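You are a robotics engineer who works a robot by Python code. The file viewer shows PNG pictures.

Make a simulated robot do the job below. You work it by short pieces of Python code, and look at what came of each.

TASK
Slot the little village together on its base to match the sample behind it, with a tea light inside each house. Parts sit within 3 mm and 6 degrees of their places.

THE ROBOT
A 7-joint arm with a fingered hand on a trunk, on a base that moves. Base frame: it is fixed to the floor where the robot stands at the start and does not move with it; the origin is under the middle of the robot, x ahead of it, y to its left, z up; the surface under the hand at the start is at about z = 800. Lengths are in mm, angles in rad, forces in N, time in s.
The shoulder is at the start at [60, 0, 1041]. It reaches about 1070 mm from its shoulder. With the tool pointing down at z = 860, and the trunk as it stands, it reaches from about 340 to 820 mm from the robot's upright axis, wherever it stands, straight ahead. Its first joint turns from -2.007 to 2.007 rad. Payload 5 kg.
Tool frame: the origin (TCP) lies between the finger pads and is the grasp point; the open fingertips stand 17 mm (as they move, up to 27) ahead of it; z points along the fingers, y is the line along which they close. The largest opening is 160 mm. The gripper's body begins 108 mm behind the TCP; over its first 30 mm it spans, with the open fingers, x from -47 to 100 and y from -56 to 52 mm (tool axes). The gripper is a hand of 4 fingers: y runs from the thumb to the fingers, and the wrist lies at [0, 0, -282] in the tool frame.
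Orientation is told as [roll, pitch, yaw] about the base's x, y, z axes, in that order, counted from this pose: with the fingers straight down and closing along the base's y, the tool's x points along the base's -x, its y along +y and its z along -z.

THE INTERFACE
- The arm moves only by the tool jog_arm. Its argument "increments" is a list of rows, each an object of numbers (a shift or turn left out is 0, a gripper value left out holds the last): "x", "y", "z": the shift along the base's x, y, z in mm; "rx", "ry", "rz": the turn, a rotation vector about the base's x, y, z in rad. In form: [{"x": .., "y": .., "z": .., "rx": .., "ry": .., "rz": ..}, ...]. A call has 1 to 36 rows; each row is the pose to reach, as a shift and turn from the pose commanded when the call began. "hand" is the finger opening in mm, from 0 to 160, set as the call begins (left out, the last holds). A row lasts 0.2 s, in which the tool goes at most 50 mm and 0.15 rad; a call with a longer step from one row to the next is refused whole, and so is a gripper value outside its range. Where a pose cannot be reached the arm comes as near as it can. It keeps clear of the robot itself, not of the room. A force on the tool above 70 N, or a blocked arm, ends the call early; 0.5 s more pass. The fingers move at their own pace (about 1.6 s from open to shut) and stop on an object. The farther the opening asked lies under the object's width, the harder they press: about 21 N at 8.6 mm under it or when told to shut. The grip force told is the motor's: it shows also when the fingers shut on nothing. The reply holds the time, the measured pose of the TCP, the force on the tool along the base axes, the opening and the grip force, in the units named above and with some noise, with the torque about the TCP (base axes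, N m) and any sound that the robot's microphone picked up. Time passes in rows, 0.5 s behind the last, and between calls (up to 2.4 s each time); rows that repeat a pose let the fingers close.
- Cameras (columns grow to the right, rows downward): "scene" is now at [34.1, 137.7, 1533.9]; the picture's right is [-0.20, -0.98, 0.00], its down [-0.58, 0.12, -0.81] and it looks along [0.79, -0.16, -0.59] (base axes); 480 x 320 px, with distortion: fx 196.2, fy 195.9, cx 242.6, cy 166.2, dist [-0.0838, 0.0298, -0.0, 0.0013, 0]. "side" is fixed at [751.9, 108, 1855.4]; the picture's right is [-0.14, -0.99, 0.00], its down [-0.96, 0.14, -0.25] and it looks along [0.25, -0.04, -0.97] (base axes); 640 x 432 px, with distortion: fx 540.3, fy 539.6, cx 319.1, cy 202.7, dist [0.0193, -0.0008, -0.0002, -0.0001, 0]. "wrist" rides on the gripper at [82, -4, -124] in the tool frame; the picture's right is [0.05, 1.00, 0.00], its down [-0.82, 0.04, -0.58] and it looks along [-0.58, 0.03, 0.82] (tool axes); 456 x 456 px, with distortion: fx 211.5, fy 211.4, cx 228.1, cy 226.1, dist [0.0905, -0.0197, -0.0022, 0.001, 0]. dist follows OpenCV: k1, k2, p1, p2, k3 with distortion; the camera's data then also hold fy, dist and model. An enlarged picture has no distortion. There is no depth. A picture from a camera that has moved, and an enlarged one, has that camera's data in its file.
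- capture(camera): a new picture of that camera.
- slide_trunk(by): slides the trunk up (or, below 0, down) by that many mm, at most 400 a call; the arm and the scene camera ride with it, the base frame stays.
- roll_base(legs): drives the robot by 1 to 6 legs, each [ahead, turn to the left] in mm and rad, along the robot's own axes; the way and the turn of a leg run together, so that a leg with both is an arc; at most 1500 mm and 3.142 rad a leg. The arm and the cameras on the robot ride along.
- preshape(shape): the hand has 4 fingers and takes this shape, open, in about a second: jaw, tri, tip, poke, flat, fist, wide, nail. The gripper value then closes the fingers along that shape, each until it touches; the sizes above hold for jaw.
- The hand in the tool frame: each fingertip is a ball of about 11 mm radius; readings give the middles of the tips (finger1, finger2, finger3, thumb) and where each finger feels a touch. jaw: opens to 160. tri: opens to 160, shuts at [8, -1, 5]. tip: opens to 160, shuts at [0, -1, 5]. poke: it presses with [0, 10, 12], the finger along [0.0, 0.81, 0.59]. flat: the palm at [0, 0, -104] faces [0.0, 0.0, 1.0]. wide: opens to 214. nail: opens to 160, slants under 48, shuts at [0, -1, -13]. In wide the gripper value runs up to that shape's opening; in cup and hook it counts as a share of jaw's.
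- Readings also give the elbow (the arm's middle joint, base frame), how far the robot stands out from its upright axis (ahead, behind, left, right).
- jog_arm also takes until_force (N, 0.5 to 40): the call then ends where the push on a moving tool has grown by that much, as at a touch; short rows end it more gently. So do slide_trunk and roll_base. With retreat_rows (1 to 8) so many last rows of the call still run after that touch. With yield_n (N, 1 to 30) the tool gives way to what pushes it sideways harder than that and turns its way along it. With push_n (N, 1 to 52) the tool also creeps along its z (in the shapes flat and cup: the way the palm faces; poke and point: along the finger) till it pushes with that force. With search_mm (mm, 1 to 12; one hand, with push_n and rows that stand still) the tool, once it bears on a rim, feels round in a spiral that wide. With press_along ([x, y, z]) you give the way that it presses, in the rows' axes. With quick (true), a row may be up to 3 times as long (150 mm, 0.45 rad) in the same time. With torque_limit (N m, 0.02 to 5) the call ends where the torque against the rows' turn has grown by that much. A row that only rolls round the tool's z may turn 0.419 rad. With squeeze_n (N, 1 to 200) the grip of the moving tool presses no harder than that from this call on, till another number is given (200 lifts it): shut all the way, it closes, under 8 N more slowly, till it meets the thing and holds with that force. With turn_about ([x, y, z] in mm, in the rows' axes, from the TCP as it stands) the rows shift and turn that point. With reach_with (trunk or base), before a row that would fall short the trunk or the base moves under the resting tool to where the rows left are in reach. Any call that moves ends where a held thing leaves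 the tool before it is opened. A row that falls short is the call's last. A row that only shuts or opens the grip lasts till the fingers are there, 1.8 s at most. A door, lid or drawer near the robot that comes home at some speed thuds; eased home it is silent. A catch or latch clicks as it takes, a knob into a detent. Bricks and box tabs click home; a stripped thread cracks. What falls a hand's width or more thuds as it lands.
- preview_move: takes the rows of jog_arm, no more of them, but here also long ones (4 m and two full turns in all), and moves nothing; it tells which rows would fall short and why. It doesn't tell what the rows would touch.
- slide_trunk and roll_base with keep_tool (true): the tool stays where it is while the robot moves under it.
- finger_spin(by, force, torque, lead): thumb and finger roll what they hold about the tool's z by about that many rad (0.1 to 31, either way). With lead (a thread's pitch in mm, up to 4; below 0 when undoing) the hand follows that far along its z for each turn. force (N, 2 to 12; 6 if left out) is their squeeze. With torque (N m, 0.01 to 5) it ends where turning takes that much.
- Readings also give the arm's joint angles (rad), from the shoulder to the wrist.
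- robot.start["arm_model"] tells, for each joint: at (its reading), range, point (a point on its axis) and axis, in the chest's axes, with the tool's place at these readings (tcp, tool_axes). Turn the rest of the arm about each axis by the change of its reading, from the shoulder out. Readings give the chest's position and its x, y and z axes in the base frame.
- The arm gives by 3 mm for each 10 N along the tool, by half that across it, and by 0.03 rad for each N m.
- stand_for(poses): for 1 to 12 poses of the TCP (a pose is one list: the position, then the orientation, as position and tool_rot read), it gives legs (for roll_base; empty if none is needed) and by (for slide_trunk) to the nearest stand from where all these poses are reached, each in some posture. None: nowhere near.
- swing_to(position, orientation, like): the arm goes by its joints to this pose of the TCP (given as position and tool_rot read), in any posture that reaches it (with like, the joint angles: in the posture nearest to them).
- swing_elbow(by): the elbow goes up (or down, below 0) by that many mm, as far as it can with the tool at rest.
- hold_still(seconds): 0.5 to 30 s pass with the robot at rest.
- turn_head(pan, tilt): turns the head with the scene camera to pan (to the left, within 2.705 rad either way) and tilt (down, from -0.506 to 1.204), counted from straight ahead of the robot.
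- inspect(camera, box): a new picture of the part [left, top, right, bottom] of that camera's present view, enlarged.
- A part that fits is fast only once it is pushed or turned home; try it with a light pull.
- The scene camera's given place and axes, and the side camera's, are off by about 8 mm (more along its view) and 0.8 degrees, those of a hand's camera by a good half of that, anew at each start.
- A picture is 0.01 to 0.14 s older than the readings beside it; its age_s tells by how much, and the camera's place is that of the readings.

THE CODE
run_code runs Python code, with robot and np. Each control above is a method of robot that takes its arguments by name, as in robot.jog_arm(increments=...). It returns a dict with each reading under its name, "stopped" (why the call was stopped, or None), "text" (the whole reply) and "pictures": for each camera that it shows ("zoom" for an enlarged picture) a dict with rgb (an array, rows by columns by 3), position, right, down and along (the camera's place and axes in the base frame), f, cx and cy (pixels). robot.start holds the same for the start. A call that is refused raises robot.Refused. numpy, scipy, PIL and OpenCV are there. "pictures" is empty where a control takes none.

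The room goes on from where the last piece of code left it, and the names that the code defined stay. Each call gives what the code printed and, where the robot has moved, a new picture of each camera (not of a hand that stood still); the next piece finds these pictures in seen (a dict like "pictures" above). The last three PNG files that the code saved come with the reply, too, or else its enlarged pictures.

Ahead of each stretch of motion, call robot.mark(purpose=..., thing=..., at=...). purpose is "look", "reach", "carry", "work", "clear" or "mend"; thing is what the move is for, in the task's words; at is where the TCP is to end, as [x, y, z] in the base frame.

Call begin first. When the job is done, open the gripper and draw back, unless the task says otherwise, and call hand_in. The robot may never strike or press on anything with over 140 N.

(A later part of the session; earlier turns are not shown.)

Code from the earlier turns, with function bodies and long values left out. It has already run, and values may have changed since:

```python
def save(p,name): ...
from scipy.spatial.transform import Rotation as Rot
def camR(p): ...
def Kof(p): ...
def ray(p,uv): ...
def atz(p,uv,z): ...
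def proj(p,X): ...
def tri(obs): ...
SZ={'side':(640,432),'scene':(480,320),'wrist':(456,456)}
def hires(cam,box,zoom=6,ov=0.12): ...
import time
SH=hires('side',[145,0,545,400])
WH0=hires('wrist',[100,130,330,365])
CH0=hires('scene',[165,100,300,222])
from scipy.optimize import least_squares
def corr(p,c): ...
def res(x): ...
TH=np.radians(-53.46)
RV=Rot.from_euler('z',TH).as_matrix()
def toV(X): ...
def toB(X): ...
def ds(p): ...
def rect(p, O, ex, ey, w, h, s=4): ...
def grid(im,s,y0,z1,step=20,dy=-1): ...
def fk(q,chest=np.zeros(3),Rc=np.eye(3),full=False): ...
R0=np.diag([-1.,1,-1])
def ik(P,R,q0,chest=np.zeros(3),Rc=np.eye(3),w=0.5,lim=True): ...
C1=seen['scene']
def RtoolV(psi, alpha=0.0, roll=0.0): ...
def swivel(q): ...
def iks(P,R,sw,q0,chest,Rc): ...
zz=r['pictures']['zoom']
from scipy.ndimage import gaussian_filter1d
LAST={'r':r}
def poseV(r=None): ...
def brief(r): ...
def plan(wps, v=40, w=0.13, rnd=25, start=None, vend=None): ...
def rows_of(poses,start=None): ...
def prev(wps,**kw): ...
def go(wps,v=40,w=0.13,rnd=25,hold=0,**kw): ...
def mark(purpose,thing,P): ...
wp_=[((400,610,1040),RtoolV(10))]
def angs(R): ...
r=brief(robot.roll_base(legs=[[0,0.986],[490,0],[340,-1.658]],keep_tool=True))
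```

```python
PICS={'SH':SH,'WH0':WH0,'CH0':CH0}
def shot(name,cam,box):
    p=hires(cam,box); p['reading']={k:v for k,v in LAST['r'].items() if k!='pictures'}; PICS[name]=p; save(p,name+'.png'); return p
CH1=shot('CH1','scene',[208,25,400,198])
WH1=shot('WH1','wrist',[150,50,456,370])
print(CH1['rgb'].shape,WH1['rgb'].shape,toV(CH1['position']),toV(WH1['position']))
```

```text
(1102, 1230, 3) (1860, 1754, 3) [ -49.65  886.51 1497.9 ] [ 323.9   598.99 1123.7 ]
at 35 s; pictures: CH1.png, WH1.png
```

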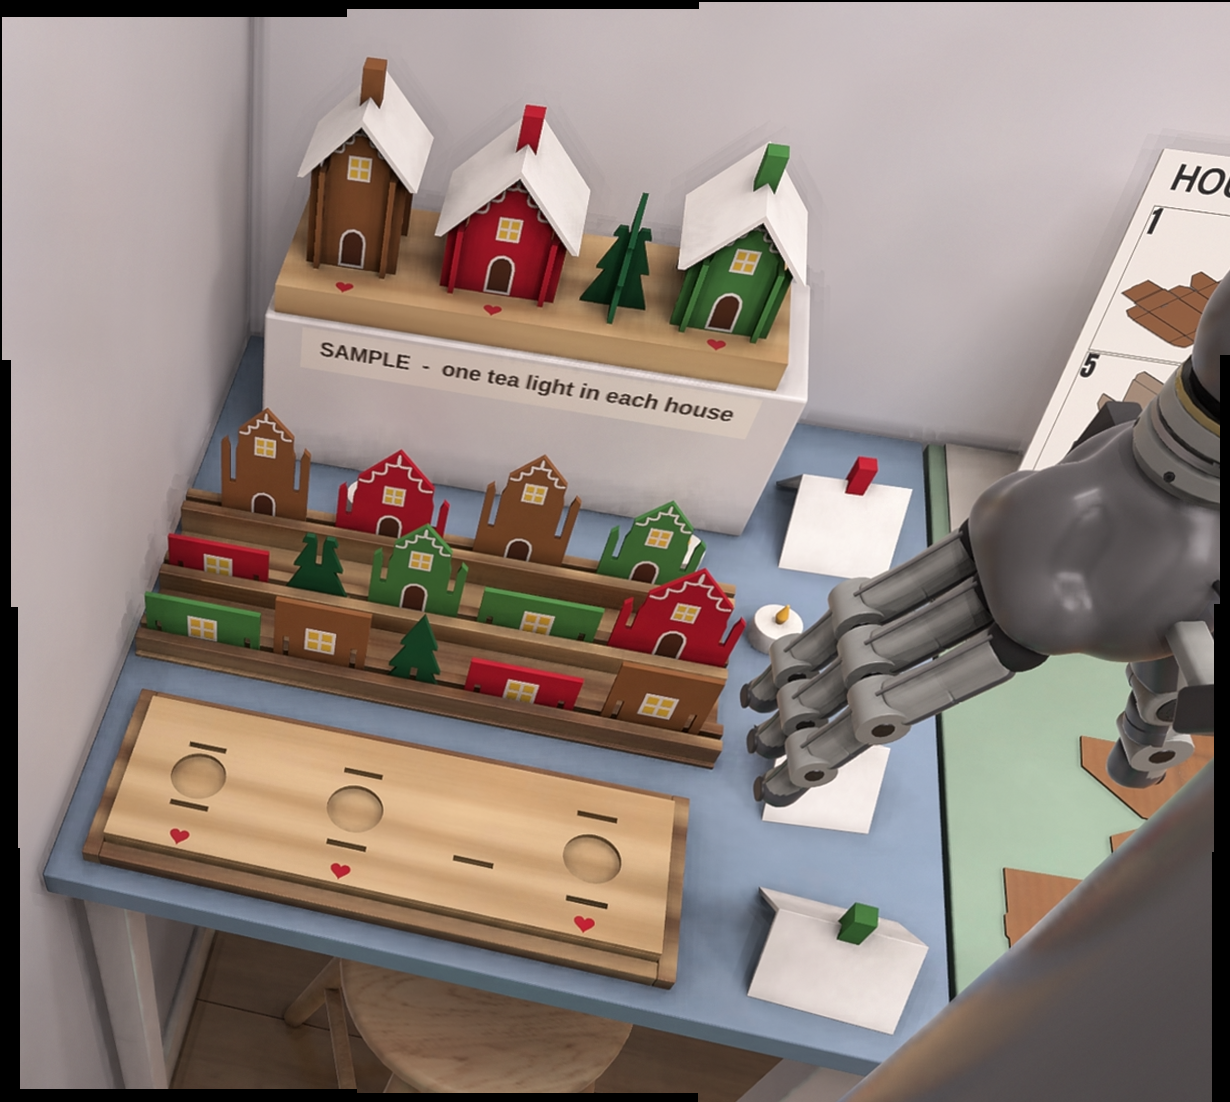

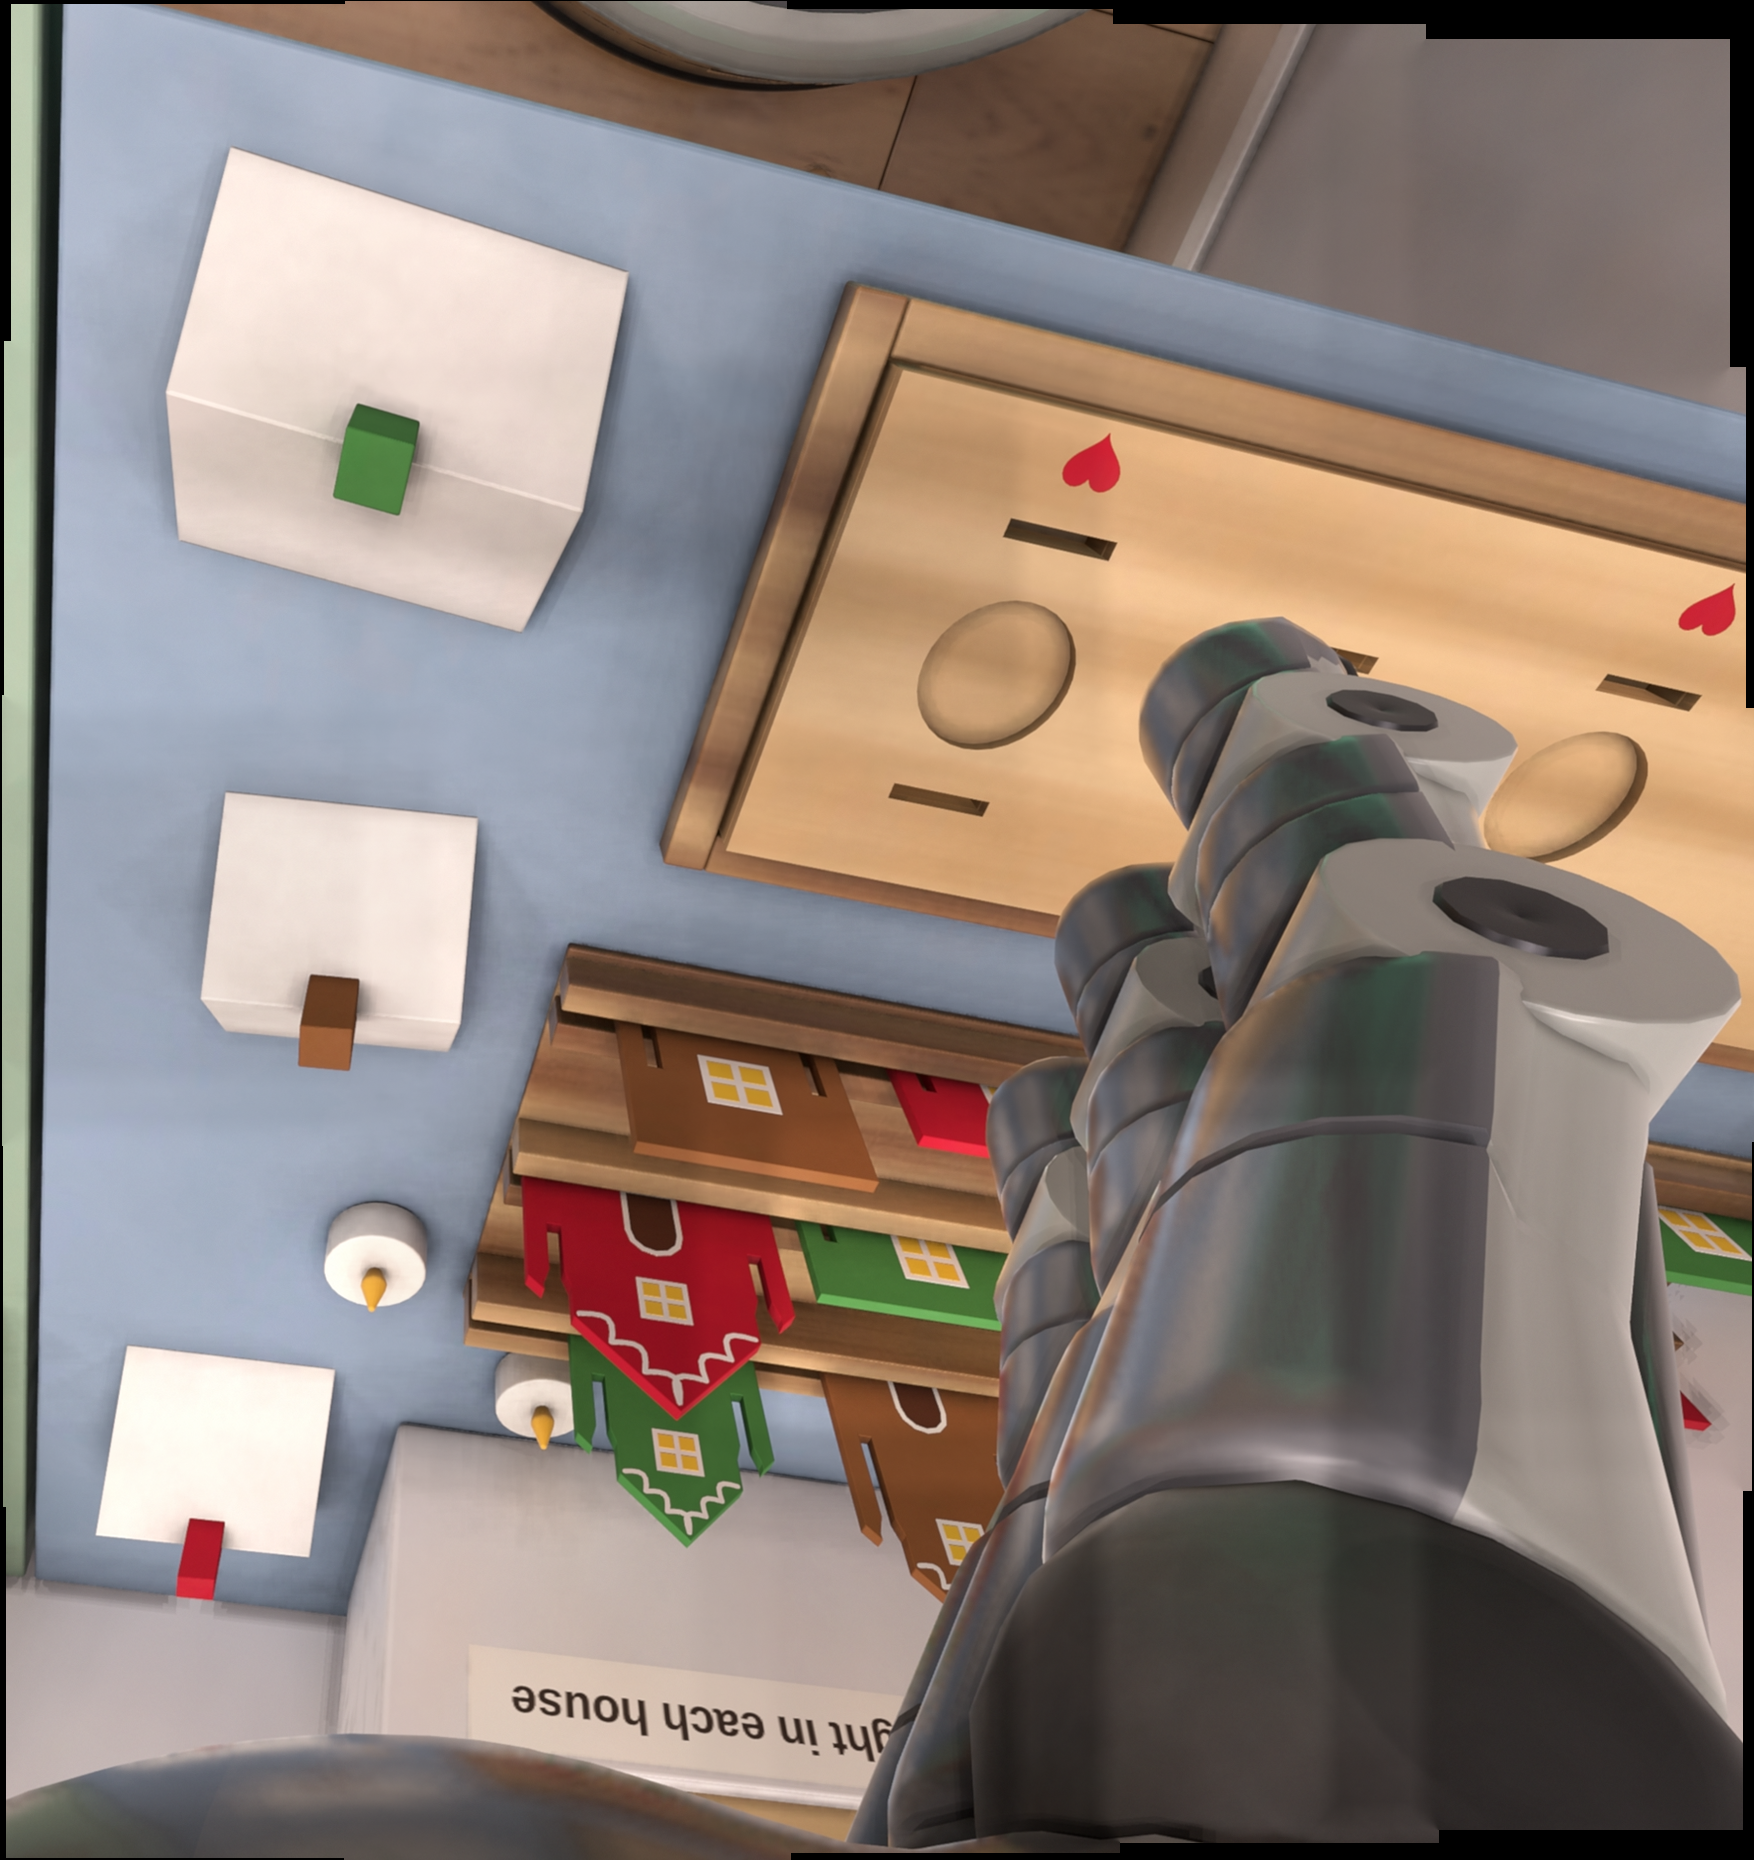

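```python
lib=r'''
import numpy as np, cv2
from scipy.spatial.transform import Rotation as Rot
from scipy.ndimage import map_coordinates
from PIL import Image
PRM={}; SIG={}; MU={}
def defp(n,v,s):
    PRM[n]=float(v); SIG[n]=s; MU[n]=float(v)
def Rxyz(a,b,c):
    ca,sa,cb,sb,cc,sc=np.cos(a),np.sin(a),np.cos(b),np.sin(b),np.cos(c),np.sin(c)
    return np.array([[cc,-sc,0],[sc,cc,0],[0,0,1]])@np.array([[cb,0,sb],[0,1,0],[-sb,0,cb]])@np.array([[1,0,0],[0,ca,-sa],[0,sa,ca]])
def pose_of(n,p):
    return np.array([p[n+'.x'],p[n+'.y'],p[n+'.z']]),Rxyz(p[n+'.rx'],p[n+'.ry'],p[n+'.rz'])
def defpose(n,x,y,z,rz=0,s=(3,3,3,.005,.03,.005)):
    for k,v,ss in zip(('x','y','z','rx','ry','rz'),(x,y,z,0,0,rz),s): defp(n+'.'+k,v,ss)
def mirror(h):
    h=np.array(h,float); m=h[::-1]*[-1,1]
    if h[-1,0]==0: m=m[1:]
    if h[0,0]==0: m=m[:-1]
    return np.vstack([h,m])
def outline(kind,p):
    g=lambda k:p[kind+'.'+k]; s=p['sw']/2; c=p['cw']; ch=p['ch']
    if kind[0]=='g':
        hw,sc,sb,pk,sl=g('hw'),g('sc'),g('sb'),g('pk'),g('sl'); top=lambda u:pk-sl*u
        tw,tl=p['tw'],p['tl']; cz=g('cz')
        return mirror([(tw-p['tcw'],-tl),(tw,-tl+p['tch']),(tw,0),(hw,0),(hw,top(hw)),(sc+s+c,top(sc+s+c)),(sc+s,cz),(sc+s,sb),(sc-s,sb),(sc-s,cz),(sc-s-c,top(sc+s+c)),(sc-s-c,top(sc-s-c)),(0,pk)])
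    if kind[0]=='w':
        hw,sc,sb,H=g('hw'),g('sc'),g('sb'),g('H'); c=p['wcw'];ch=p['wch']
        return mirror([(sc-s-c,0),(sc-s,ch),(sc-s,sb),(sc+s,sb),(sc+s,ch),(sc+s+c,0),(hw,0),(hw,H)])
    t=lambda k:p['t.'+k]
    side=[(t('w0'),0),(t('n1'),t('h1')),(t('w1'),t('h1')),(t('n2'),t('h2')),(t('w2'),t('h2'))]
    if kind=='tA':
        tw,tl=p['tw'],p['tl']; H=t('HA'); wt=t('w2')+(t('wp')-t('w2'))*(H-t('h2'))/(t('pk')-t('h2'))
        return mirror([(tw-p['tcw'],-tl),(tw,-tl+p['tch']),(tw,0)]+side+[(wt,H),(s+c,H),(s,H-ch),(s,t('sb'))])
    c=p['wcw'];ch=p['wch']
    return mirror([(s,t('sb')),(s,ch),(s+c,0)]+side+[(t('wp'),t('pk'))])
def plate(kind,p):
    o=outline(kind,p); n=len(o); t=p['th']/2
    V=[np.c_[np.full(n,-t),o],np.c_[np.full(n,t),o]]
    if kind[0] in 'gw':
        a,b,c=p[kind+'.ww'],p[kind+'.wh'],p[kind+'.wz']; d=np.array([(a,c-b),(a,c+b),(-a,c+b),(-a,c-b)]); e=t+p['dec']
        V+=[np.c_[np.full(4,-e),d],np.c_[np.full(4,e),d]]
    return np.vstack(V)
def plate_topo(kind,p):
    n=len(outline(kind,p)); F=[list(range(n))[::-1],list(range(n,2*n))]; E=[]
    for i in range(n):
        j=(i+1)%n; F.append([i,j,n+j,n+i]); E+=[(i,j),(n+i,n+j),(i,n+i)]
    if kind[0] in 'gw':
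        for b in (2*n,2*n+4): E+=[(b+i,b+(i+1)%4) for i in range(4)]
    return F,E
def boxv(x0,x1,y0,y1,z0,z1): return np.array([(x,y,z) for z in (z0,z1) for x,y in ((x0,y0),(x1,y0),(x1,y1),(x0,y1))],float)
def boxf(b): return [[b+i for i in f] for f in ([3,2,1,0],[4,5,6,7],[0,1,5,4],[1,2,6,5],[2,3,7,6],[3,0,4,7])]
def boxe(b): return [(b+i,b+j) for i,j in [(0,1),(1,2),(2,3),(3,0),(4,5),(5,6),(6,7),(7,4),(0,4),(1,5),(2,6),(3,7)]]
NC=36; CIRC=np.c_[np.cos(np.arange(NC)*2*np.pi/NC),np.sin(np.arange(NC)*2*np.pi/NC)]
def slots(p):
    S={}
    for h in 'BRG':
        S[h+'f']=(p['b.hx']-p['w'+h+'.sc'],p['b.y'+h]); S[h+'b']=(p['b.hx']+p['w'+h+'.sc'],p['b.y'+h])
    S['T']=(p['b.tx'],p['b.ty']); return S
def basev(p):
    V=[boxv(-p['b.W'],p['b.W'],-p['b.L'],p['b.L'],-20,0)]; a,b=p['b.sw']/2,p['b.sl']/2
    for x,y in slots(p).values(): V.append(np.array([(x-a,y-b,0),(x+a,y-b,0),(x+a,y+b,0),(x-a,y+b,0)]))
    for h in 'BRG': V.append(np.c_[CIRC*p['b.r']+[p['b.hx'],p['b.y'+h]],np.zeros(NC)])
    return np.vstack(V)
def base_topo():
    E=boxe(0)[4:8]
    for k in range(7): E+=[(8+4*k+i,8+4*k+(i+1)%4) for i in range(4)]
    for k in range(3): E+=[(36+NC*k+i,36+NC*k+(i+1)%NC) for i in range(NC)]
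    return boxf(0),E
def roofv(kind,p):
    # ridge along local x; origin at the outer ridge's middle
    g=lambda k:p[kind+'.'+k]; L,a,sl=g('L'),g('a'),g('sl'); t=p['r.t']; nn=np.array([sl,1])/np.hypot(sl,1)
    e=np.array([a,-a*sl]); ei=e-t*nn
    sec=np.array([(0,0),e,ei,(0,-t*np.hypot(sl,1)),ei*[-1,1],e*[-1,1]])
    return np.vstack([np.c_[np.full(6,-L),sec],np.c_[np.full(6,L),sec],boxv(-p['r.cx'],p['r.cx'],-p['r.cy'],p['r.cy'],-p['r.cy']*sl,g('ch'))])
def roof_topo():
    F=[list(range(6)),list(range(6,12))[::-1]]+[[i,6+i,6+(i+1)%6,(i+1)%6] for i in range(6)]+boxf(12)
    return F,[(0,1),(0,5),(6,7),(6,11),(1,7),(5,11)]+boxe(12)[4:]
def lightv(p):
    return np.vstack([np.c_[CIRC*p['l.r'],np.zeros(NC)],np.c_[CIRC*p['l.r'],np.full(NC,p['l.h'])]])
def light_topo():
    return [list(range(NC,2*NC))]+[[i,(i+1)%NC,NC+(i+1)%NC,NC+i] for i in range(NC)],[(i,(i+1)%NC) for i in range(NC)]+[(NC+i,NC+(i+1)%NC) for i in range(NC)]
def local(kind,p):
    if kind=='base': return basev(p)
    if kind=='light': return lightv(p)
    if kind[0]=='r': return roofv(kind,p)
    if kind=='static': return np.vstack([boxv(*b) for b in STATIC])
    return plate(kind,p)
def topo(kind,p):
    if kind=='base': return base_topo()
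    if kind=='light': return light_topo()
    if kind[0]=='r': return roof_topo()
    if kind=='static': return sum([boxf(8*i) for i in range(len(STATIC))],[]),[]
    return plate_topo(kind,p)
STATIC=[(x+a,x+b,676,1112,794,z) for x,z in((536.8,812),(603.2,812),(669.7,816)) for a,b in((-12.5,-2.4),(2.4,12.5))]+[(767,930,667,1075,790,922)]
KIND={}; HELD={}
def world(n,p,pic=None):
    P,R=pose_of(n,p); V=local(KIND[n],p)@R.T+P
    if n in HELD:
        Pt,Rt=toolpose(pic,p); V=V@Rt.T+Pt
    return V
def inpoly(q,poly):
    x,y=q[:,0:1],q[:,1:2]; x0,y0=poly[:,0],poly[:,1]; x1,y1=np.roll(x0,-1),np.roll(y0,-1)
    return (((y0>y)!=(y1>y))&(x<(x1-x0)*(y-y0)/(y1-y0+1e-12)+x0)).sum(1)%2==1
def occluded(C,X,faces,eps=0.35):
    D=X-C; L=np.linalg.norm(D,axis=1); occ=np.zeros(len(X),bool)
    for f in faces:
        nrm=np.cross(f-f[0],np.roll(f,-1,0)-f[0]).sum(0); a=np.linalg.norm(nrm)
        if a<1e-6: continue
        nrm/=a; den=D@nrm; t=((f[0]-C)@nrm)/np.where(abs(den)<1e-9,1e-9,den)
        m=(t>0)&((1-t)*L>eps)&~occ
        if not m.any(): continue
        Qp=C+D[m]*t[m,None]; ax=[i for i in range(3) if i!=np.argmax(abs(nrm))]
        lo_,hi_=f.min(0)-.01,f.max(0)+.01; bb=((Qp>=lo_)&(Qp<=hi_)).all(1)
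        if not bb.any(): continue
        ii=np.where(m)[0][bb]; occ[ii]|=inpoly(Qp[bb][:,ax],f[:,ax])
    return occ
def vec(n,p,ks=('x','y','z')): return np.array([p[n+'.'+k] for k in ks])
def toolpose(pic,p):
    n=pic['tp']; dP,dR=pose_of(n,p); return pic['tP']+dP,dR@pic['tR']
def campose(pic,p):
    # camera centre and rows right, down, along in V
    if pic['cam']=='wrist':
        Pt,Rt=toolpose(pic,p); dP,dR=pose_of('mount',p)
        return Pt+Rt@(pic['mP']+dP),(Rt@dR@pic['mR'].T).T
    dP,dR=pose_of(pic['cp'],p); return pic['cP']+dP,pic['cR']@dR.T
def pj(pic,p,X,cam=None):
    C,R=cam or campose(pic,p); c=(X-C)@R.T; f=pic['f']*(1+p['f.'+pic['cam']])
    return c[:,:2]/np.maximum(c[:,2:],1)*f+[pic['cx']+p['pp.'+pic['cam']+'x']*f,pic['cy']+p['pp.'+pic['cam']+'y']*f]
def samples(pic,p,objs=None,step=5):
    C,R=campose(pic,p); W={n:world(n,p,pic) for n in pic['objs']}; faces=[];out={}
    for n,V in W.items(): faces+=[V[f] for f in topo(KIND[n],p)[0]]
    h,w=pic['rgb'].shape[:2]
    for n in (objs or W):
        if n not in W: continue
        V=W[n];E=topo(KIND[n],p)[1]
        if not E: continue
        uv=pj(pic,p,V); zc=(V-C)@R[2]; I=[];J=[];T=[]
        for i,j in E:
            if min(zc[i],zc[j])<30: continue
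            L=np.linalg.norm(uv[i]-uv[j]); curved=KIND[n]=='light' or (KIND[n]=='base' and i>=36)
            if curved: ts=[.2]
            elif L<5: continue
            else:
                m=max(1,min(14,int((L-5)/step))); ts=(2.5+(np.arange(m)+.5)/m*(L-5))/L
            I+=[i]*len(ts);J+=[j]*len(ts);T+=list(ts)
        if not I: continue
        I,J,T=np.array(I),np.array(J),np.array(T); X=V[I]*(1-T[:,None])+V[J]*T[:,None]; q=pj(pic,p,X)
        m=(q[:,0]>8)&(q[:,0]<w-9)&(q[:,1]>8)&(q[:,1]<h-9)
        if 'mask' in pic: m[m]=~pic['mask'][q[m,1].astype(int),q[m,0].astype(int)]
        I,J,T,X,q=I[m],J[m],T[m],X[m],q[m]
        if not len(I): continue
        m=~occluded(C,X,faces); I,J,T,q=I[m],J[m],T[m],q[m]
        d=uv[J]-uv[I]; d/=np.linalg.norm(d,axis=1,keepdims=True)+1e-9
        if len(I): out[n]=dict(I=I,J=J,T=T,q=q,n=np.c_[-d[:,1],d[:,0]])
    return out
def measure(pic,S,rad,thr=5):
    if 'im' not in pic: pic['im']=cv2.GaussianBlur(np.asarray(pic['rgb'],np.float32),(0,0),0.7)
    im=pic['im']; s=np.arange(-rad-1,rad+1.01,.25); out={}
    for n,d in S.items():
        tg=np.c_[d['n'][:,1],-d['n'][:,0]]; pr=0
        for a in(-1.5,0,1.5):
            P=d['q'][:,None]+s[None,:,None]*d['n'][:,None]+a*tg[:,None]
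            pr=pr+cv2.remap(im,P[...,0].astype(np.float32),P[...,1].astype(np.float32),cv2.INTER_CUBIC)/3
        g=np.linalg.norm(pr[:,4:]-pr[:,:-4],axis=2); ss=s[2:-2]
        pk=(g[:,1:-1]>=g[:,:-2])&(g[:,1:-1]>g[:,2:]); sc=np.where(pk,np.minimum(g[:,1:-1],25+.2*g[:,1:-1])*np.exp(-.5*(ss[1:-1]/(rad*.7))**2),0)
        k=sc.argmax(1)+1; r=np.arange(len(k)); a,b,c=g[r,k-1],g[r,k],g[r,k+1]
        off=ss[k]+.25*.5*(a-c)/np.minimum(a-2*b+c,-1e-6); m=(sc.max(1)>0)&(b>thr)
        if m.any():
            out[n]={kk:v[m] for kk,v in d.items()}; out[n]['m']=(d['q']+off[:,None]*d['n'])[m]; out[n]['w']=np.minimum(b[m]/15,1)
    return out
def resid(pic,M,p,cache=None):
    cam=campose(pic,p);o=[]
    for n,d in M.items():
        if cache is not None and n not in HELD:
            if n not in cache: cache[n]=world(n,p,pic)
            V=cache[n]
        else: V=world(n,p,pic)
        X=V[d['I']]*(1-d['T'][:,None])+V[d['J']]*d['T'][:,None]
        o.append(((pj(pic,p,X,cam)-d['m'])*d['n']).sum(1)*d['w'])
    return np.concatenate(o) if o else np.zeros(0)
def fit(pics,free,rads=(6,4,2.5,2),objs=None,sig=1.5,it=2,verbose=True,thr=5):
    free=[k for k in PRM if any(k==f or (f.endswith('.') and k.startswith(f)) for f in free) and SIG[k]>0]
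    sg=np.array([SIG[k] for k in free]); mu=np.array([MU[k] for k in free])
    for rad in rads:
        Ms=[measure(pc,samples(pc,PRM,objs),rad,thr) for pc in pics]
        def F(p):
            c={}; return np.concatenate([resid(pc,M,p,c) for pc,M in zip(pics,Ms)])
        r0=F(PRM); J=np.zeros((len(r0),len(free)))
        for a,k in enumerate(free):
            v=PRM[k]; h=sg[a]*1e-4; PRM[k]=v+h; J[:,a]=(F(PRM)-r0)/1e-4; PRM[k]=v
        x=(np.array([PRM[k] for k in free])-mu)/sg; dx=np.zeros(len(free)); c=max(.5,rad*.22)
        for _ in range(12):
            r=r0+J@dx; w=1/(1+(r/c)**2)/sig**2
            A=(J*w[:,None]).T@J+np.eye(len(free)); dx=-np.linalg.solve(A,(J*w[:,None]).T@r0+x)
        for k,v in zip(free,mu+(x+dx)*sg): PRM[k]=float(v)
    r=F(PRM); sd=dict(zip(free,np.sqrt(np.diag(np.linalg.inv(A)))*sg))
    if verbose:
        print('fit:',' '.join('%s n=%d med=%.2f'%(pc['name'],len(rr),np.median(abs(rr))) for pc,M in zip(pics,Ms) for rr in [resid(pc,M,PRM)] if len(rr)))
    for pc,M in zip(pics,Ms): pc['M']=M
    return sd
def show(pic,name,box=None,s=1,objs=None,meas=False):
    S=samples(pic,PRM,objs,step=3); im=np.asarray(pic['rgb'],np.uint8); x0,y0=(0,0)
    if box is not None:
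        x0,y0,x1,y1=[int(max(0,b)) for b in box]; im=im[y0:y1,x0:x1]
    im=cv2.resize(im,None,fx=s,fy=s,interpolation=cv2.INTER_CUBIC) if s!=1 else im.copy()
    for n,d in S.items():
        for q in d['q']: cv2.circle(im,tuple((((q-[x0,y0]+.5)*s-.5)*16).astype(int).tolist()),int(16*(1 if s<2 else 1.3)),(0,255,255),-1,cv2.LINE_AA,4)
    if name: Image.fromarray(im).save(name)
    return im
'''
open('lib.py','w').write(lib); exec(lib)
for n,v,s in [('sw',4.5,.3),('cw',1.5,.5),('ch',6,2),('wcw',1.5,.5),('wch',5,2),('th',4,.2),('dec',.15,.1),('tw',13.2,.5),('tl',14,2),('tcw',1.5,1),('tch',4,2),
  ('b.W',61,1),('b.L',187.4,1),('b.sw',4.5,.3),('b.sl',27,1),('b.hx',-.2,1),('b.yB',137.2,1),('b.yR',25.6,1),('b.yG',-136.5,1),('b.tx',-22.4,1),('b.ty',-59.4,1),('b.r',19.2,1),
  ('r.t',3,.5),('r.cx',7.5,1),('r.cy',7,1),('l.r',18,1),('l.h',16,2),
  ('t.w0',28,2),('t.n1',13.5,2),('t.w1',18,2),('t.h1',27,2),('t.n2',9,2),('t.w2',12,2),('t.h2',51,2),('t.wp',.8,1),('t.pk',83,2),('t.HA',57.5,2),('t.sb',29,2)]: defp(n,v,s)
for h,(hw,sc,sb,pk,wz,L,wsc,H,wwz) in dict(B=(34.3,25.3,35.5,103,71.5,34.3,25.3,71,37.5),R=(42.7,33.7,23.3,88,48,39.4,30.3,46.5,24),G=(34.4,25.3,25,83,52.5,43.5,34.45,50,26.5)).items():
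    for k_,v,s in [('hw',hw,1),('sc',sc,1),('sb',sb,1),('pk',pk,1),('sl',1,.1),('cz',H-2,3),('ww',8.2,.5),('wh',8.5,.5),('wz',wz,2)]: defp('g'+h+'.'+k_,v,s)
    for k_,v,s in [('hw',L,1),('sc',wsc,1),('sb',sb,1),('H',H,1),('ww',11.4,.5),('wh',11.6,.5),('wz',wwz,2)]: defp('w'+h+'.'+k_,v,s)
for h,(L,a) in dict(B=(36.2,42),R=(41.2,51),G=(45.2,42.2)).items():
    for k_,v,s in [('L',L,1),('a',a,1),('sl',.97,.1),('ch',18,2)]: defp('r'+h+'.'+k_,v,s)
def addobj(n,kind,x,y,z,rz=0,**kw): KIND[n]=kind; defpose(n,x,y,z,rz,**kw)
addobj('base','base',410.8,893,812.2,s=(3,3,3,.0003,.0003,.01)); addobj('static','static',0,0,0,s=(0,)*6)
for n,x,y in [('wG1',536.8,1060.2),('wB1',536.8,971),('wR2',536.8,821.5),('wB2',536.8,727.5),('wR1',603.2,1066.4),('wG2',603.2,819.5)]: addobj(n,n[:2],x,y,794)
for n,x,y in [('gG1',603.2,912.7),('gR2',603.2,722.2),('gB1',669.7,1046.8),('gR1',669.7,945),('gB2',669.7,843.3),('gG2',669.7,747)]: addobj(n,n[:2],x,y,808)
addobj('tA','tA',603.2,988.2,808);addobj('tB','tB',536.8,899.7,794)
for n,x,y,z,a in [('rG',386.4,596.1,832,86.8),('rB',533.5,607.4,831.5,96),('rR',793.3,595,838,92)]: addobj(n,n,x,y,z,np.radians(a),s=(3,3,3,.003,.003,.03))
for n,x,y in [('l1',720.5,967),('l2',723,716.5),('l3',661,640.3)]: addobj(n,'light',x,y,790,s=(3,3,3,0,0,0))
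NOW=list(KIND)
for c in SZ: defp('f.'+c,0,.002); defp('pp.'+c+'x',0,.0005); defp('pp.'+c+'y',0,.0005)
defpose('mount',0,0,0,s=(3,3,3,.006,.006,.006))
def reg(name,cp=None,tp=None,sp=(.5,.5,.5,.002,.002,.002),objs=None):
    p=PICS[name]; p['name']=name; p['objs']=list(objs or NOW)
    p['tP'],p['tR']=poseV(p['reading']); p['cP']=toV(p['position']); p['cR']=camR(p)@RV
    p['tp']=tp or 'tp%.1f'%p['reading']['time_s']
    if p['tp']+'.x' not in PRM: defpose(p['tp'],0,0,0,s=sp)
    if p['cam']=='wrist':
        p['mP']=p['tR'].T@(p['cP']-p['tP']); p['mR']=p['cR']@p['tR']
    else:
        p['cp']=cp or p['cam']
        if p['cp']+'.x' not in PRM: defpose(p['cp'],0,0,0,s=(7,7,7,.012,.012,.012))
    return p
for n in('SH','WH0','CH0'): PICS[n]['reading']={k:v for k,v in robot.start.items() if k!='pictures'}
reg('SH');reg('WH0',sp=(3,3,.5,.002,.002,.005));reg('CH0',cp='scene0');reg('CH1');reg('WH1')
for n in('WH0','WH1'): print(PICS[n]['mP'],PICS[n]['mR'].ravel()*100)
def setcorr(n,c):
    c=np.r_[toV(c[:3]),toV(c[3:])]
    for k_,v in zip(('x','y','z','rx','ry','rz'),c): PRM[n+'.'+k_]=v
sx=np.array([[2.04,-3.42,1.62,8.17e-3,.41e-3,-1.79e-3],[-.04,2.17,.92,-4.06e-3,-1.97e-3,-2.25e-3],[-1.86,-5.53,-9.66,3.32e-3,4.19e-3,8.56e-3]])
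setcorr('side',sx[0]);setcorr('scene0',sx[2]);setcorr('tp0.0',sx[1])
print(PICS['WH0']['tp'])
show(CH1,'a.png');show(WH1,'b.png')
```

```text
[  81.53   -4.89 -124.32] [  5.3   99.87   0.11 -81.54   4.39 -57.73 -57.65   2.98  81.66]
[  81.07   -3.54 -123.4 ] [  5.19  99.86   0.02 -81.39   4.24 -57.93 -57.85   2.98  81.51]
tp0.0
at 35 s; pictures: a.png, b.png
```

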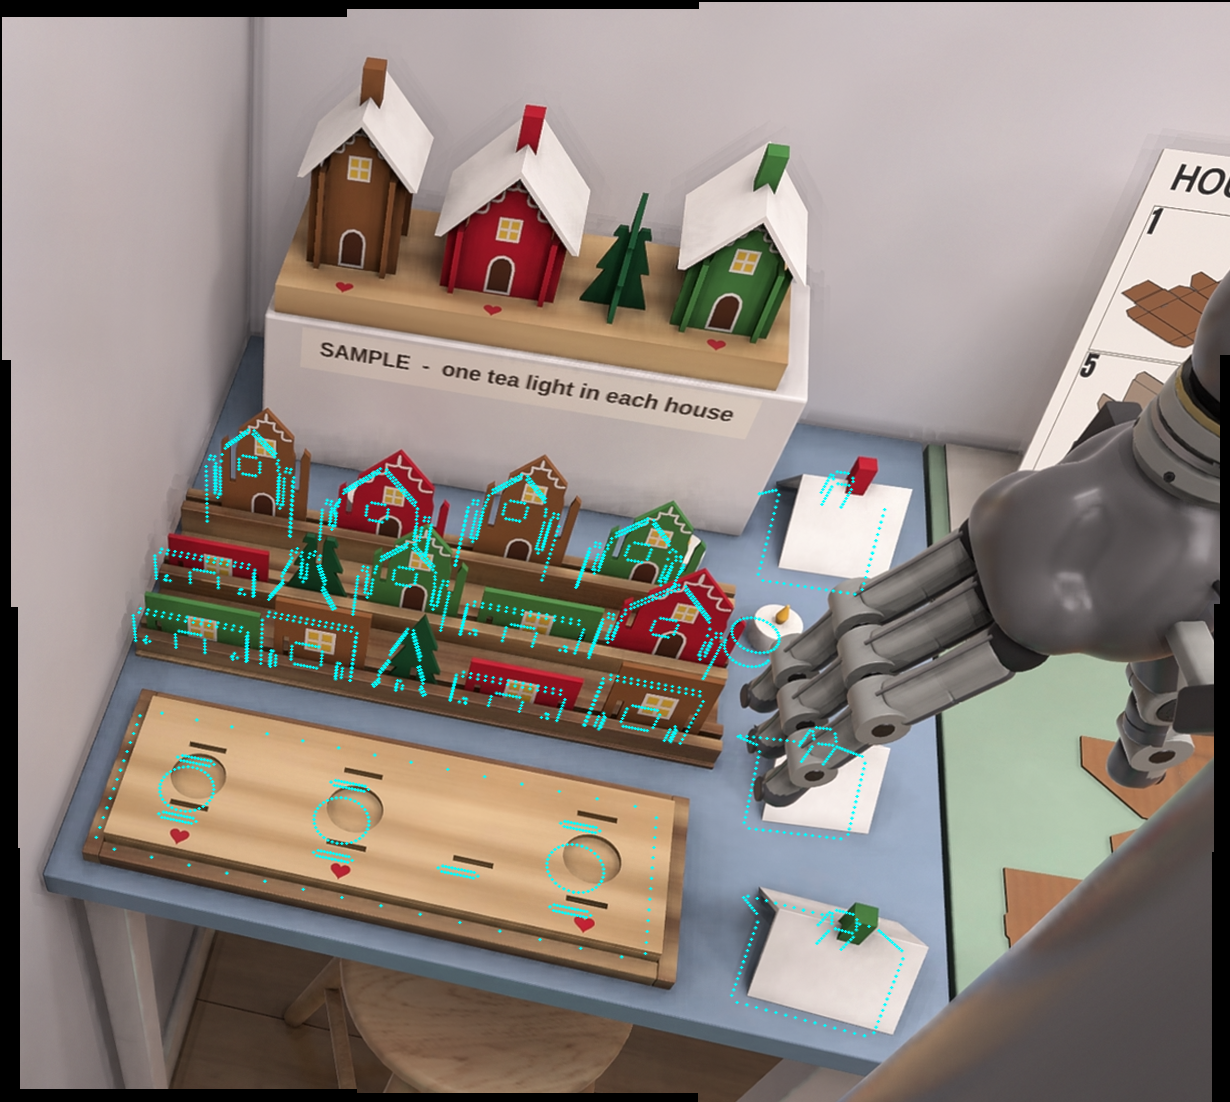

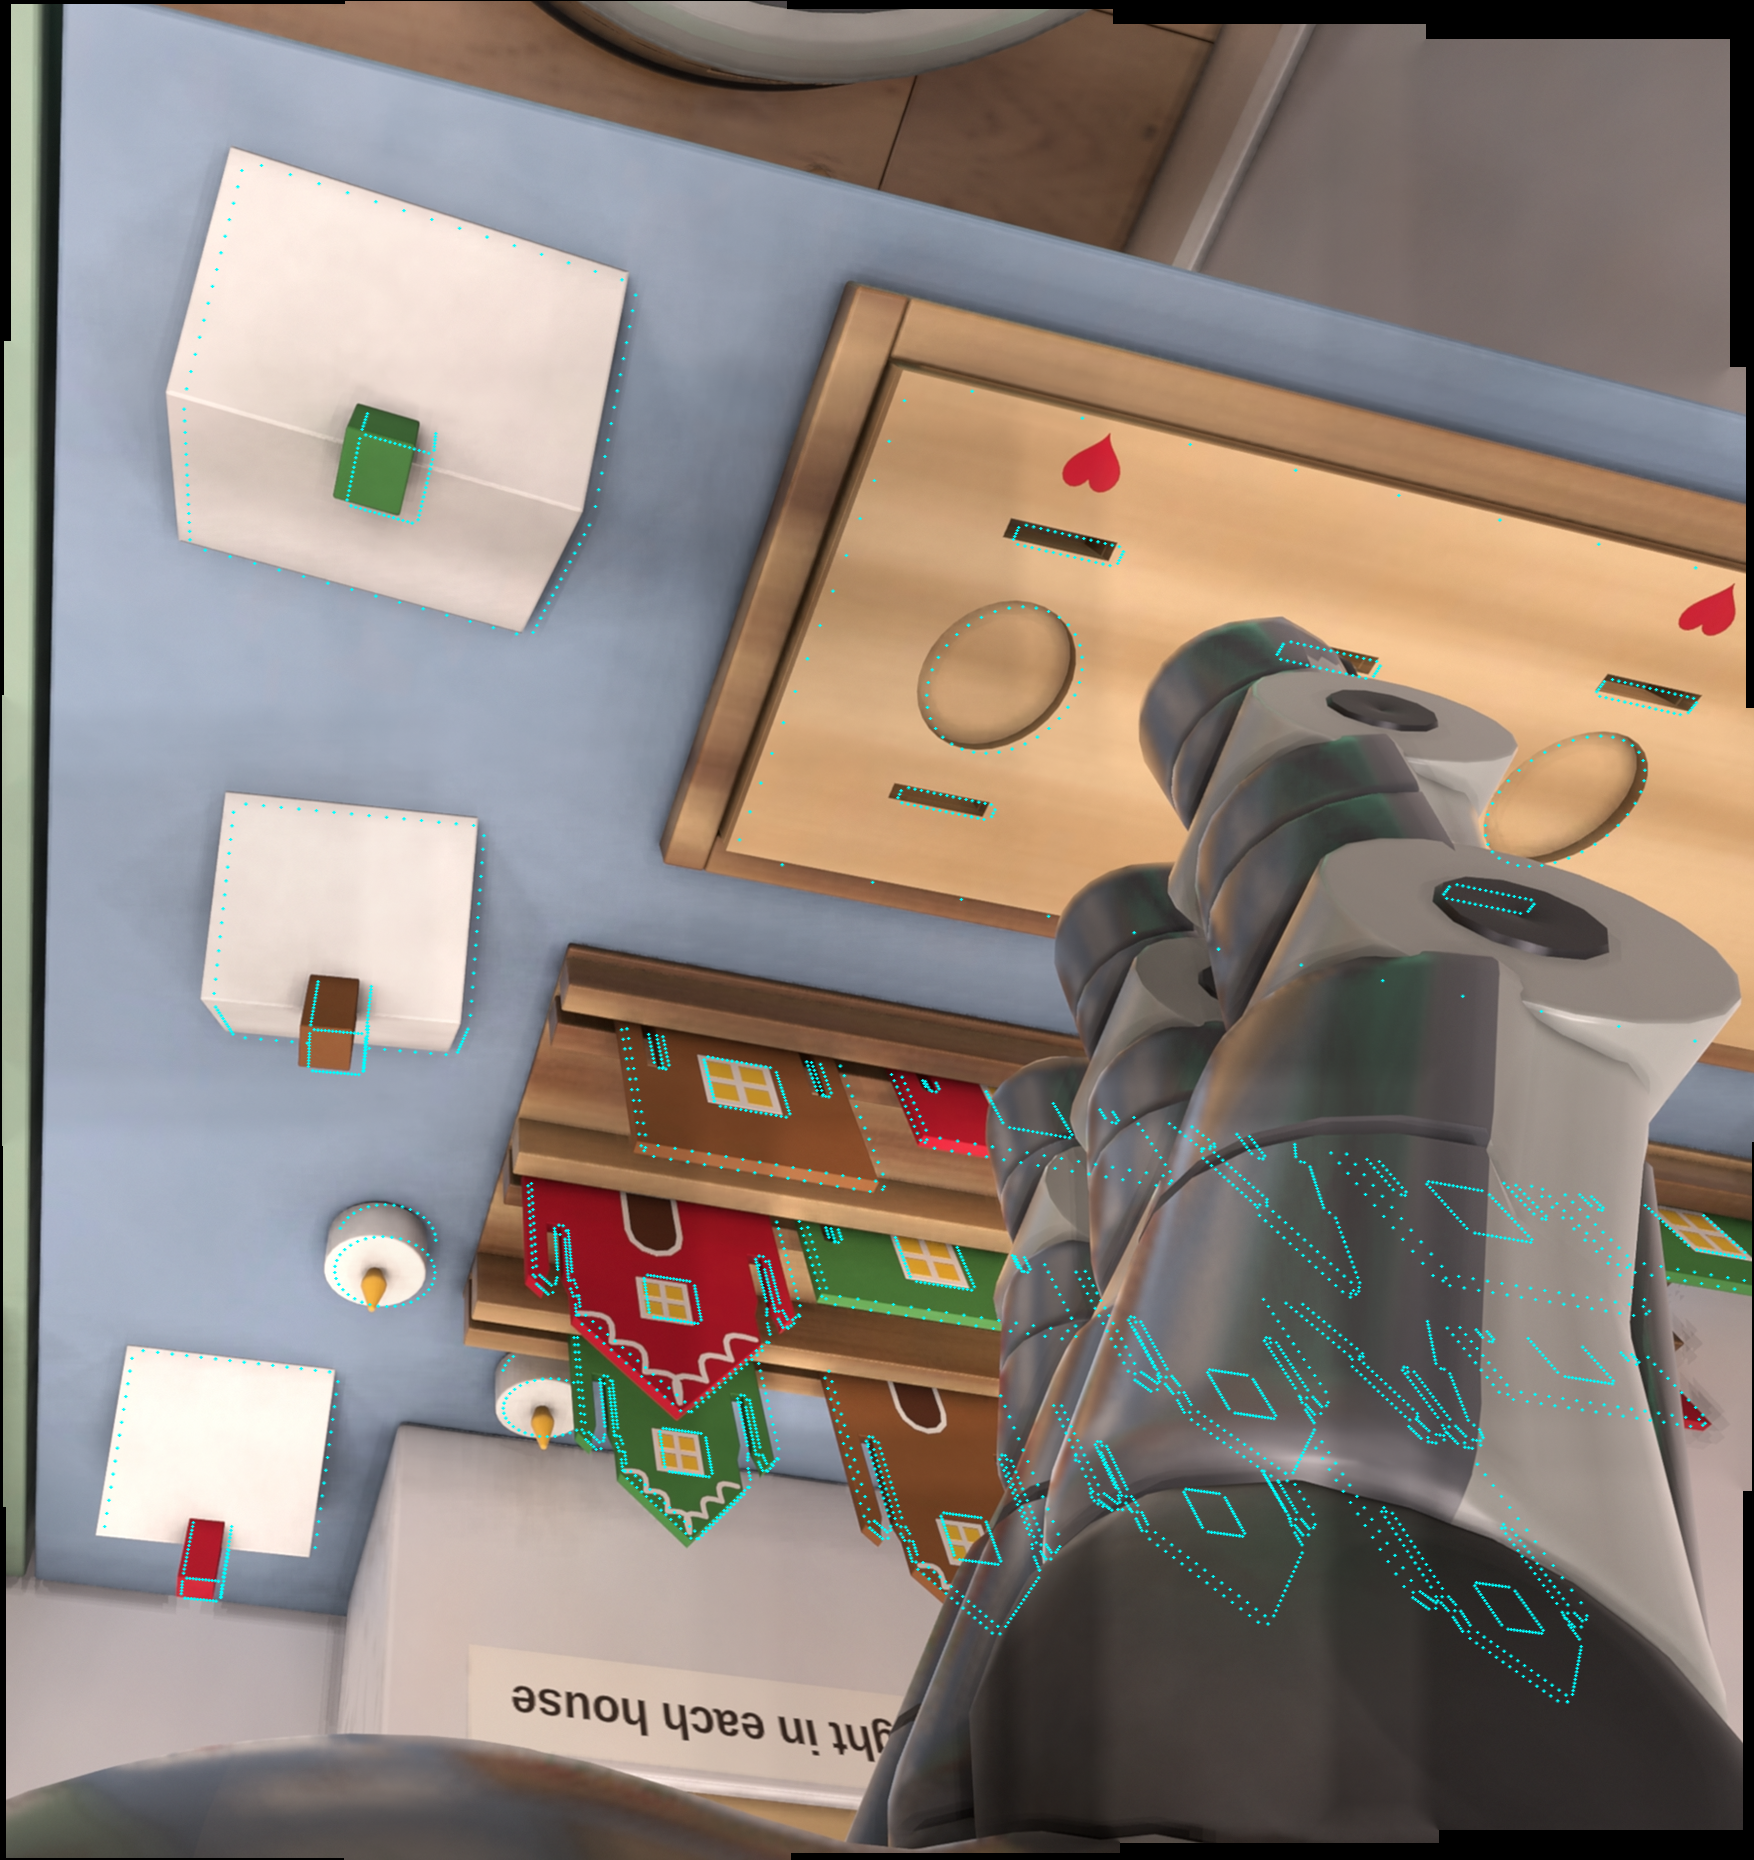

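```python
MP0=np.array([81.5,-4.1,-123.8]); MR0=Rot.from_matrix([PICS[n]['mR'] for n in('WH0','WH1')]).mean().as_matrix()
def tool_from_cam(w):
    R=Rot.from_matrix((camR(w)@RV).T@MR0).as_matrix(); return toV(w['position'])-R@MP0,R
def reg(name,cp=None,tp=None,sp=(.3,.3,.3,.001,.001,.001),objs=None):
    p=PICS[name]; p['name']=name; p['objs']=list(objs or NOW)
    p['cP']=toV(p['position']); p['cR']=Rot.from_matrix(camR(p)@RV).as_matrix()
    p['tP'],p['tR']=tool_from_cam(p if p['cam']=='wrist' else p['wcam']) if (p['cam']=='wrist' or 'wcam' in p) else poseV(p['reading'])
    p['tp']=tp or 'tp%.1f'%p['reading']['time_s']
    if p['tp']+'.x' not in PRM: defpose(p['tp'],0,0,0,s=sp)
    if p['cam']=='wrist': p['mP']=MP0; p['mR']=MR0
    else:
        p['cp']=cp or p['cam']
        if p['cp']+'.x' not in PRM: defpose(p['cp'],0,0,0,s=(7,7,7,.012,.012,.012))
    return p
reg('WH0');reg('WH1')
for k_,v in zip(('x','y','z','rx','ry','rz'),(3,3,.3,.001,.001,.005)): SIG['tp0.0.'+k_]=v
def polymask(pic,*polys):
    m=np.zeros(pic['rgb'].shape[:2],np.uint8)
    for q in polys: cv2.fillPoly(m,[np.array(q,np.int32)],1)
    m|=cv2.dilate((pic['rgb'].sum(2)==0).astype(np.uint8),np.ones((13,13),np.uint8)); pic['mask']=m>0
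polymask(WH1,[(1130,700),(1200,620),(1290,605),(1370,665),(1530,740),(1490,840),(1754,950),(1754,1010),(1660,1130),(1700,1500),(1754,1860),(830,1860),(980,1500),(975,1100),(1045,930),(1150,850)])
polymask(WH0,[(0,330),(80,420),(100,900),(215,1385),(0,1385)],[(1357,600),(1270,630),(1280,1030),(1130,1385),(1357,1385)],[(200,1385),(500,1285),(800,1280),(1150,1385)])
polymask(CH1,[(732,690),(780,630),(830,580),(960,520),(1000,460),(1230,300),(1230,1102),(830,1102),(1000,900),(880,745),(800,810),(750,805)])
polymask(CH0,[(318,450),(340,340),(385,280),(380,230),(420,170),(395,0),(827,0),(827,600),(760,450),(770,290),(640,150),(560,130),(555,190),(600,260),(665,440),(620,465),(560,340),(520,365),(455,345),(365,480),(362,530),(325,530)])
polymask(SH)
def ptfit(pic,pts,free):
    free=[k for k in PRM if any(k.startswith(f) for f in free)]
    def f(x):
        for k,v in zip(free,x): PRM[k]=MU[k]+v*SIG[k]
        return np.r_[(pj(pic,PRM,np.array([a for a,b in pts]))-np.array([b for a,b in pts])).ravel(),x*.5]
    s=least_squares(f,np.zeros(len(free))); f(s.x); print('ptfit',np.abs(s.fun[:2*len(pts)]).max())
ptfit(CH1,[((385.1,1030.2,812.2),(189,805)),((445.3,756.5,812.2),(597,817)),((376.4,756.4,812.2),(587,903)),((667.7,1046.8,879.5),(265,447)),((667.7,747,860.5),(659,538)),((534.8,727.5,831.5),(659,706)),((534.8,971,831.5),(320,641))],['scene.'])
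keep={k_:SIG[k_] for k_ in SIG}
for k_,v in zip(('x','y','z','rx','ry','rz'),(3,3,3,.01,.01,.01)): SIG['tp35.2.'+k_]=v
ptfit(WH1,[((376.4,756.4,812.2),(1060,540)),((445.3,756.5,812.2),(939,800)),((380.2,918.6,812.2),(1648,693)),((534.8,727.5,831.5),(740,1085)),((667.7,747,860.5),(678,1452)),((601.2,722.2,856),(664,1301)),((341.7,553.5,790.3),(231,147)),((742.6,552.5,791),(127,1346))],['tp35.2.'])
SIG.update(keep)
ALL=[SH,WH0,CH0,CH1,WH1]
t=time.time()
sd=fit(ALL,list({k_.rsplit('.',1)[0]+'.' if '.' in k_ else k_ for k_ in PRM}),rads=(5,4,3,2.5,2))
print(time.time()-t)
def pr(pref,sd=None):
    for f in pref:
        ks=[k_ for k_ in PRM if k_==f or (f.endswith('.') and k_.startswith(f))]
        print(f,' '.join('%s=%.2f%s'%(k_[len(f):],PRM[k_]*(57.3 if k_[-3:] in('.rx','.ry','.rz') else 1000 if k_[:2] in ('f.','pp') else 1),'(%.2f)'%(sd[k_]*(57.3 if k_[-3:] in('.rx','.ry','.rz') else 1000 if k_[:2] in ('f.','pp') else 1)) if sd and k_ in sd else '') for k_ in ks))
pr(['mount.','tp0.0.','tp35.2.','side.','scene.','f.','pp.','base.','b.','th','sw','cw','gB.','gR.','gG.','wB.','wR.','wG.','t.','r.','l.'],sd)
pr([n+'.' for n in NOW[2:]])
show(CH1,'a.png',(80,380,940,1050),2);show(WH1,'b.png',(90,900,1050,1620),2)
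```

```text
ptfit 0.9102206228944851
ptfit 3.429055993639622
fit: SH n=2377 med=0.16 WH0 n=2166 med=0.18 CH0 n=901 med=0.15 CH1 n=1616 med=0.14 WH1 n=1449 med=0.16
79.18165516853333
mount. x=-0.42(1.02) y=5.46(0.94) z=0.78(1.01) rx=0.45(0.07) ry=-0.20(0.08) rz=0.12(0.12)
tp0.0. x=0.13(0.84) y=-1.66(0.79) z=0.16(0.27) rx=0.02(0.05) ry=-0.02(0.05) rz=-0.11(0.10)
tp35.2. x=0.02(0.49) y=0.19(0.49) z=-0.48(0.33) rx=-0.07(0.07) ry=0.07(0.06) rz=-0.01(0.10)
side. x=2.09(1.67) y=2.59(1.39) z=2.02(2.53) rx=0.07(0.06) ry=0.31(0.08) rz=-0.14(0.08)
scene. x=1.08(1.76) y=2.55(1.36) z=-10.32(1.77) rx=0.06(0.06) ry=0.34(0.09) rz=0.53(0.08)
f. side=0.31(1.77) scene=0.57(1.73) wrist=-0.59(1.18)
pp. sidex=0.01(0.48) sidey=0.18(0.47) scenex=-0.08(0.49) sceney=-0.14(0.49) wristx=-0.05(0.39) wristy=-0.06(0.46)
base. x=410.52(0.71) y=893.03(0.68) z=811.54(0.70) rx=0.00(0.02) ry=0.00(0.02) rz=0.05(0.08)
b. W=60.85(0.13) L=187.45(0.35) sw=4.32(0.05) sl=26.97(0.16) hx=0.00(0.07) yB=136.76(0.28) yR=25.34(0.12) yG=-136.76(0.27) tx=-22.30(0.11) ty=-59.72(0.27) r=19.39(0.05)
th =4.02(0.03)
sw =4.68(0.06)
cw =2.07(0.07)
gB. hw=34.43(0.10) sc=25.35(0.08) sb=34.63(0.66) pk=104.29(0.66) sl=1.00(0.01) cz=66.12(0.79) ww=8.25(0.13) wh=8.36(0.16) wz=72.15(0.66)
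gR. hw=42.48(0.10) sc=33.45(0.08) sb=22.92(0.66) pk=88.68(0.65) sl=1.00(0.01) cz=42.24(0.76) ww=8.27(0.10) wh=8.42(0.12) wz=48.37(0.65)
gG. hw=34.42(0.10) sc=25.34(0.07) sb=24.50(0.64) pk=84.27(0.63) sl=1.00(0.01) cz=45.76(0.77) ww=8.22(0.10) wh=8.34(0.12) wz=52.02(0.63)
wB. hw=34.46(0.10) sc=25.34(0.07) sb=35.73(0.67) H=70.78(0.65) ww=11.27(0.10) wh=11.40(0.13) wz=37.10(0.66)
wR. hw=39.48(0.14) sc=30.39(0.07) sb=23.36(0.69) H=46.26(0.67) ww=11.41(0.19) wh=11.61(0.49) wz=24.21(0.83)
wG. hw=43.58(0.13) sc=34.44(0.07) sb=25.10(0.68) H=50.01(0.66) ww=11.31(0.11) wh=11.55(0.49) wz=25.77(0.79)
t. w0=24.90(0.63) n1=11.97(0.48) w1=18.88(0.25) h1=26.96(0.88) n2=7.81(0.42) w2=13.26(0.23) h2=51.35(0.88) wp=-0.04(0.28) pk=82.20(0.95) HA=57.66(0.87) sb=29.37(0.98)
r. t=3.00(0.50) cx=7.01(0.04) cy=6.98(0.04)
l. r=18.09(0.05) h=16.17(0.19)
wG1. x=537.18 y=1060.30 z=793.78 rx=0.03 ry=-0.15 rz=0.04
wB1. x=537.16 y=971.10 z=793.22 rx=0.01 ry=-0.08 rz=0.06
wR2. x=537.32 y=822.22 z=793.57 rx=-0.00 ry=-0.15 rz=0.01
wB2. x=537.23 y=727.97 z=793.28 rx=0.00 ry=0.04 rz=0.03
wR1. x=603.09 y=1065.48 z=793.25 rx=0.00 ry=-0.18 rz=0.01
wG2. x=603.27 y=819.23 z=793.80 rx=0.00 ry=-0.30 rz=0.01
gG1. x=603.12 y=912.40 z=809.18 rx=-0.05 ry=-0.16 rz=0.03
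gR2. x=603.13 y=721.94 z=808.74 rx=-0.02 ry=0.02 rz=0.02
gB1. x=668.91 y=1045.13 z=809.18 rx=-0.10 ry=-0.06 rz=0.03
gR1. x=668.97 y=943.90 z=808.52 rx=-0.07 ry=-0.06 rz=-0.04
gB2. x=669.09 y=842.64 z=809.17 rx=-0.02 ry=-0.07 rz=0.06
gG2. x=669.13 y=746.36 z=808.97 rx=-0.04 ry=-0.00 rz=0.03
tA. x=603.04 y=987.47 z=807.22 rx=-0.01 ry=-0.02 rz=-0.05
tB. x=537.24 y=900.29 z=792.21 rx=0.01 ry=-0.06 rz=-0.02
rG. L=45.63 a=42.67 sl=1.00 ch=17.70 x=386.05 y=596.04 z=832.13 rx=0.05 ry=-0.01 rz=86.77
rB. L=36.53 a=42.68 sl=1.00 ch=17.66 x=533.06 y=607.07 z=831.99 rx=-0.00 ry=-0.03 rz=95.56
rR. L=41.63 a=50.82 sl=0.99 ch=17.99 x=792.28 y=594.98 z=839.45 rx=0.01 ry=0.04 rz=92.20
l1. x=721.10 y=968.56 z=790.70 rx=0.00 ry=0.00 rz=0.00
l2. x=723.51 y=715.61 z=790.63 rx=0.00 ry=0.00 rz=0.00
l3. x=661.28 y=638.98 z=790.65 rx=0.00 ry=0.00 rz=0.00
at 35 s; pictures: a.png, b.png
```

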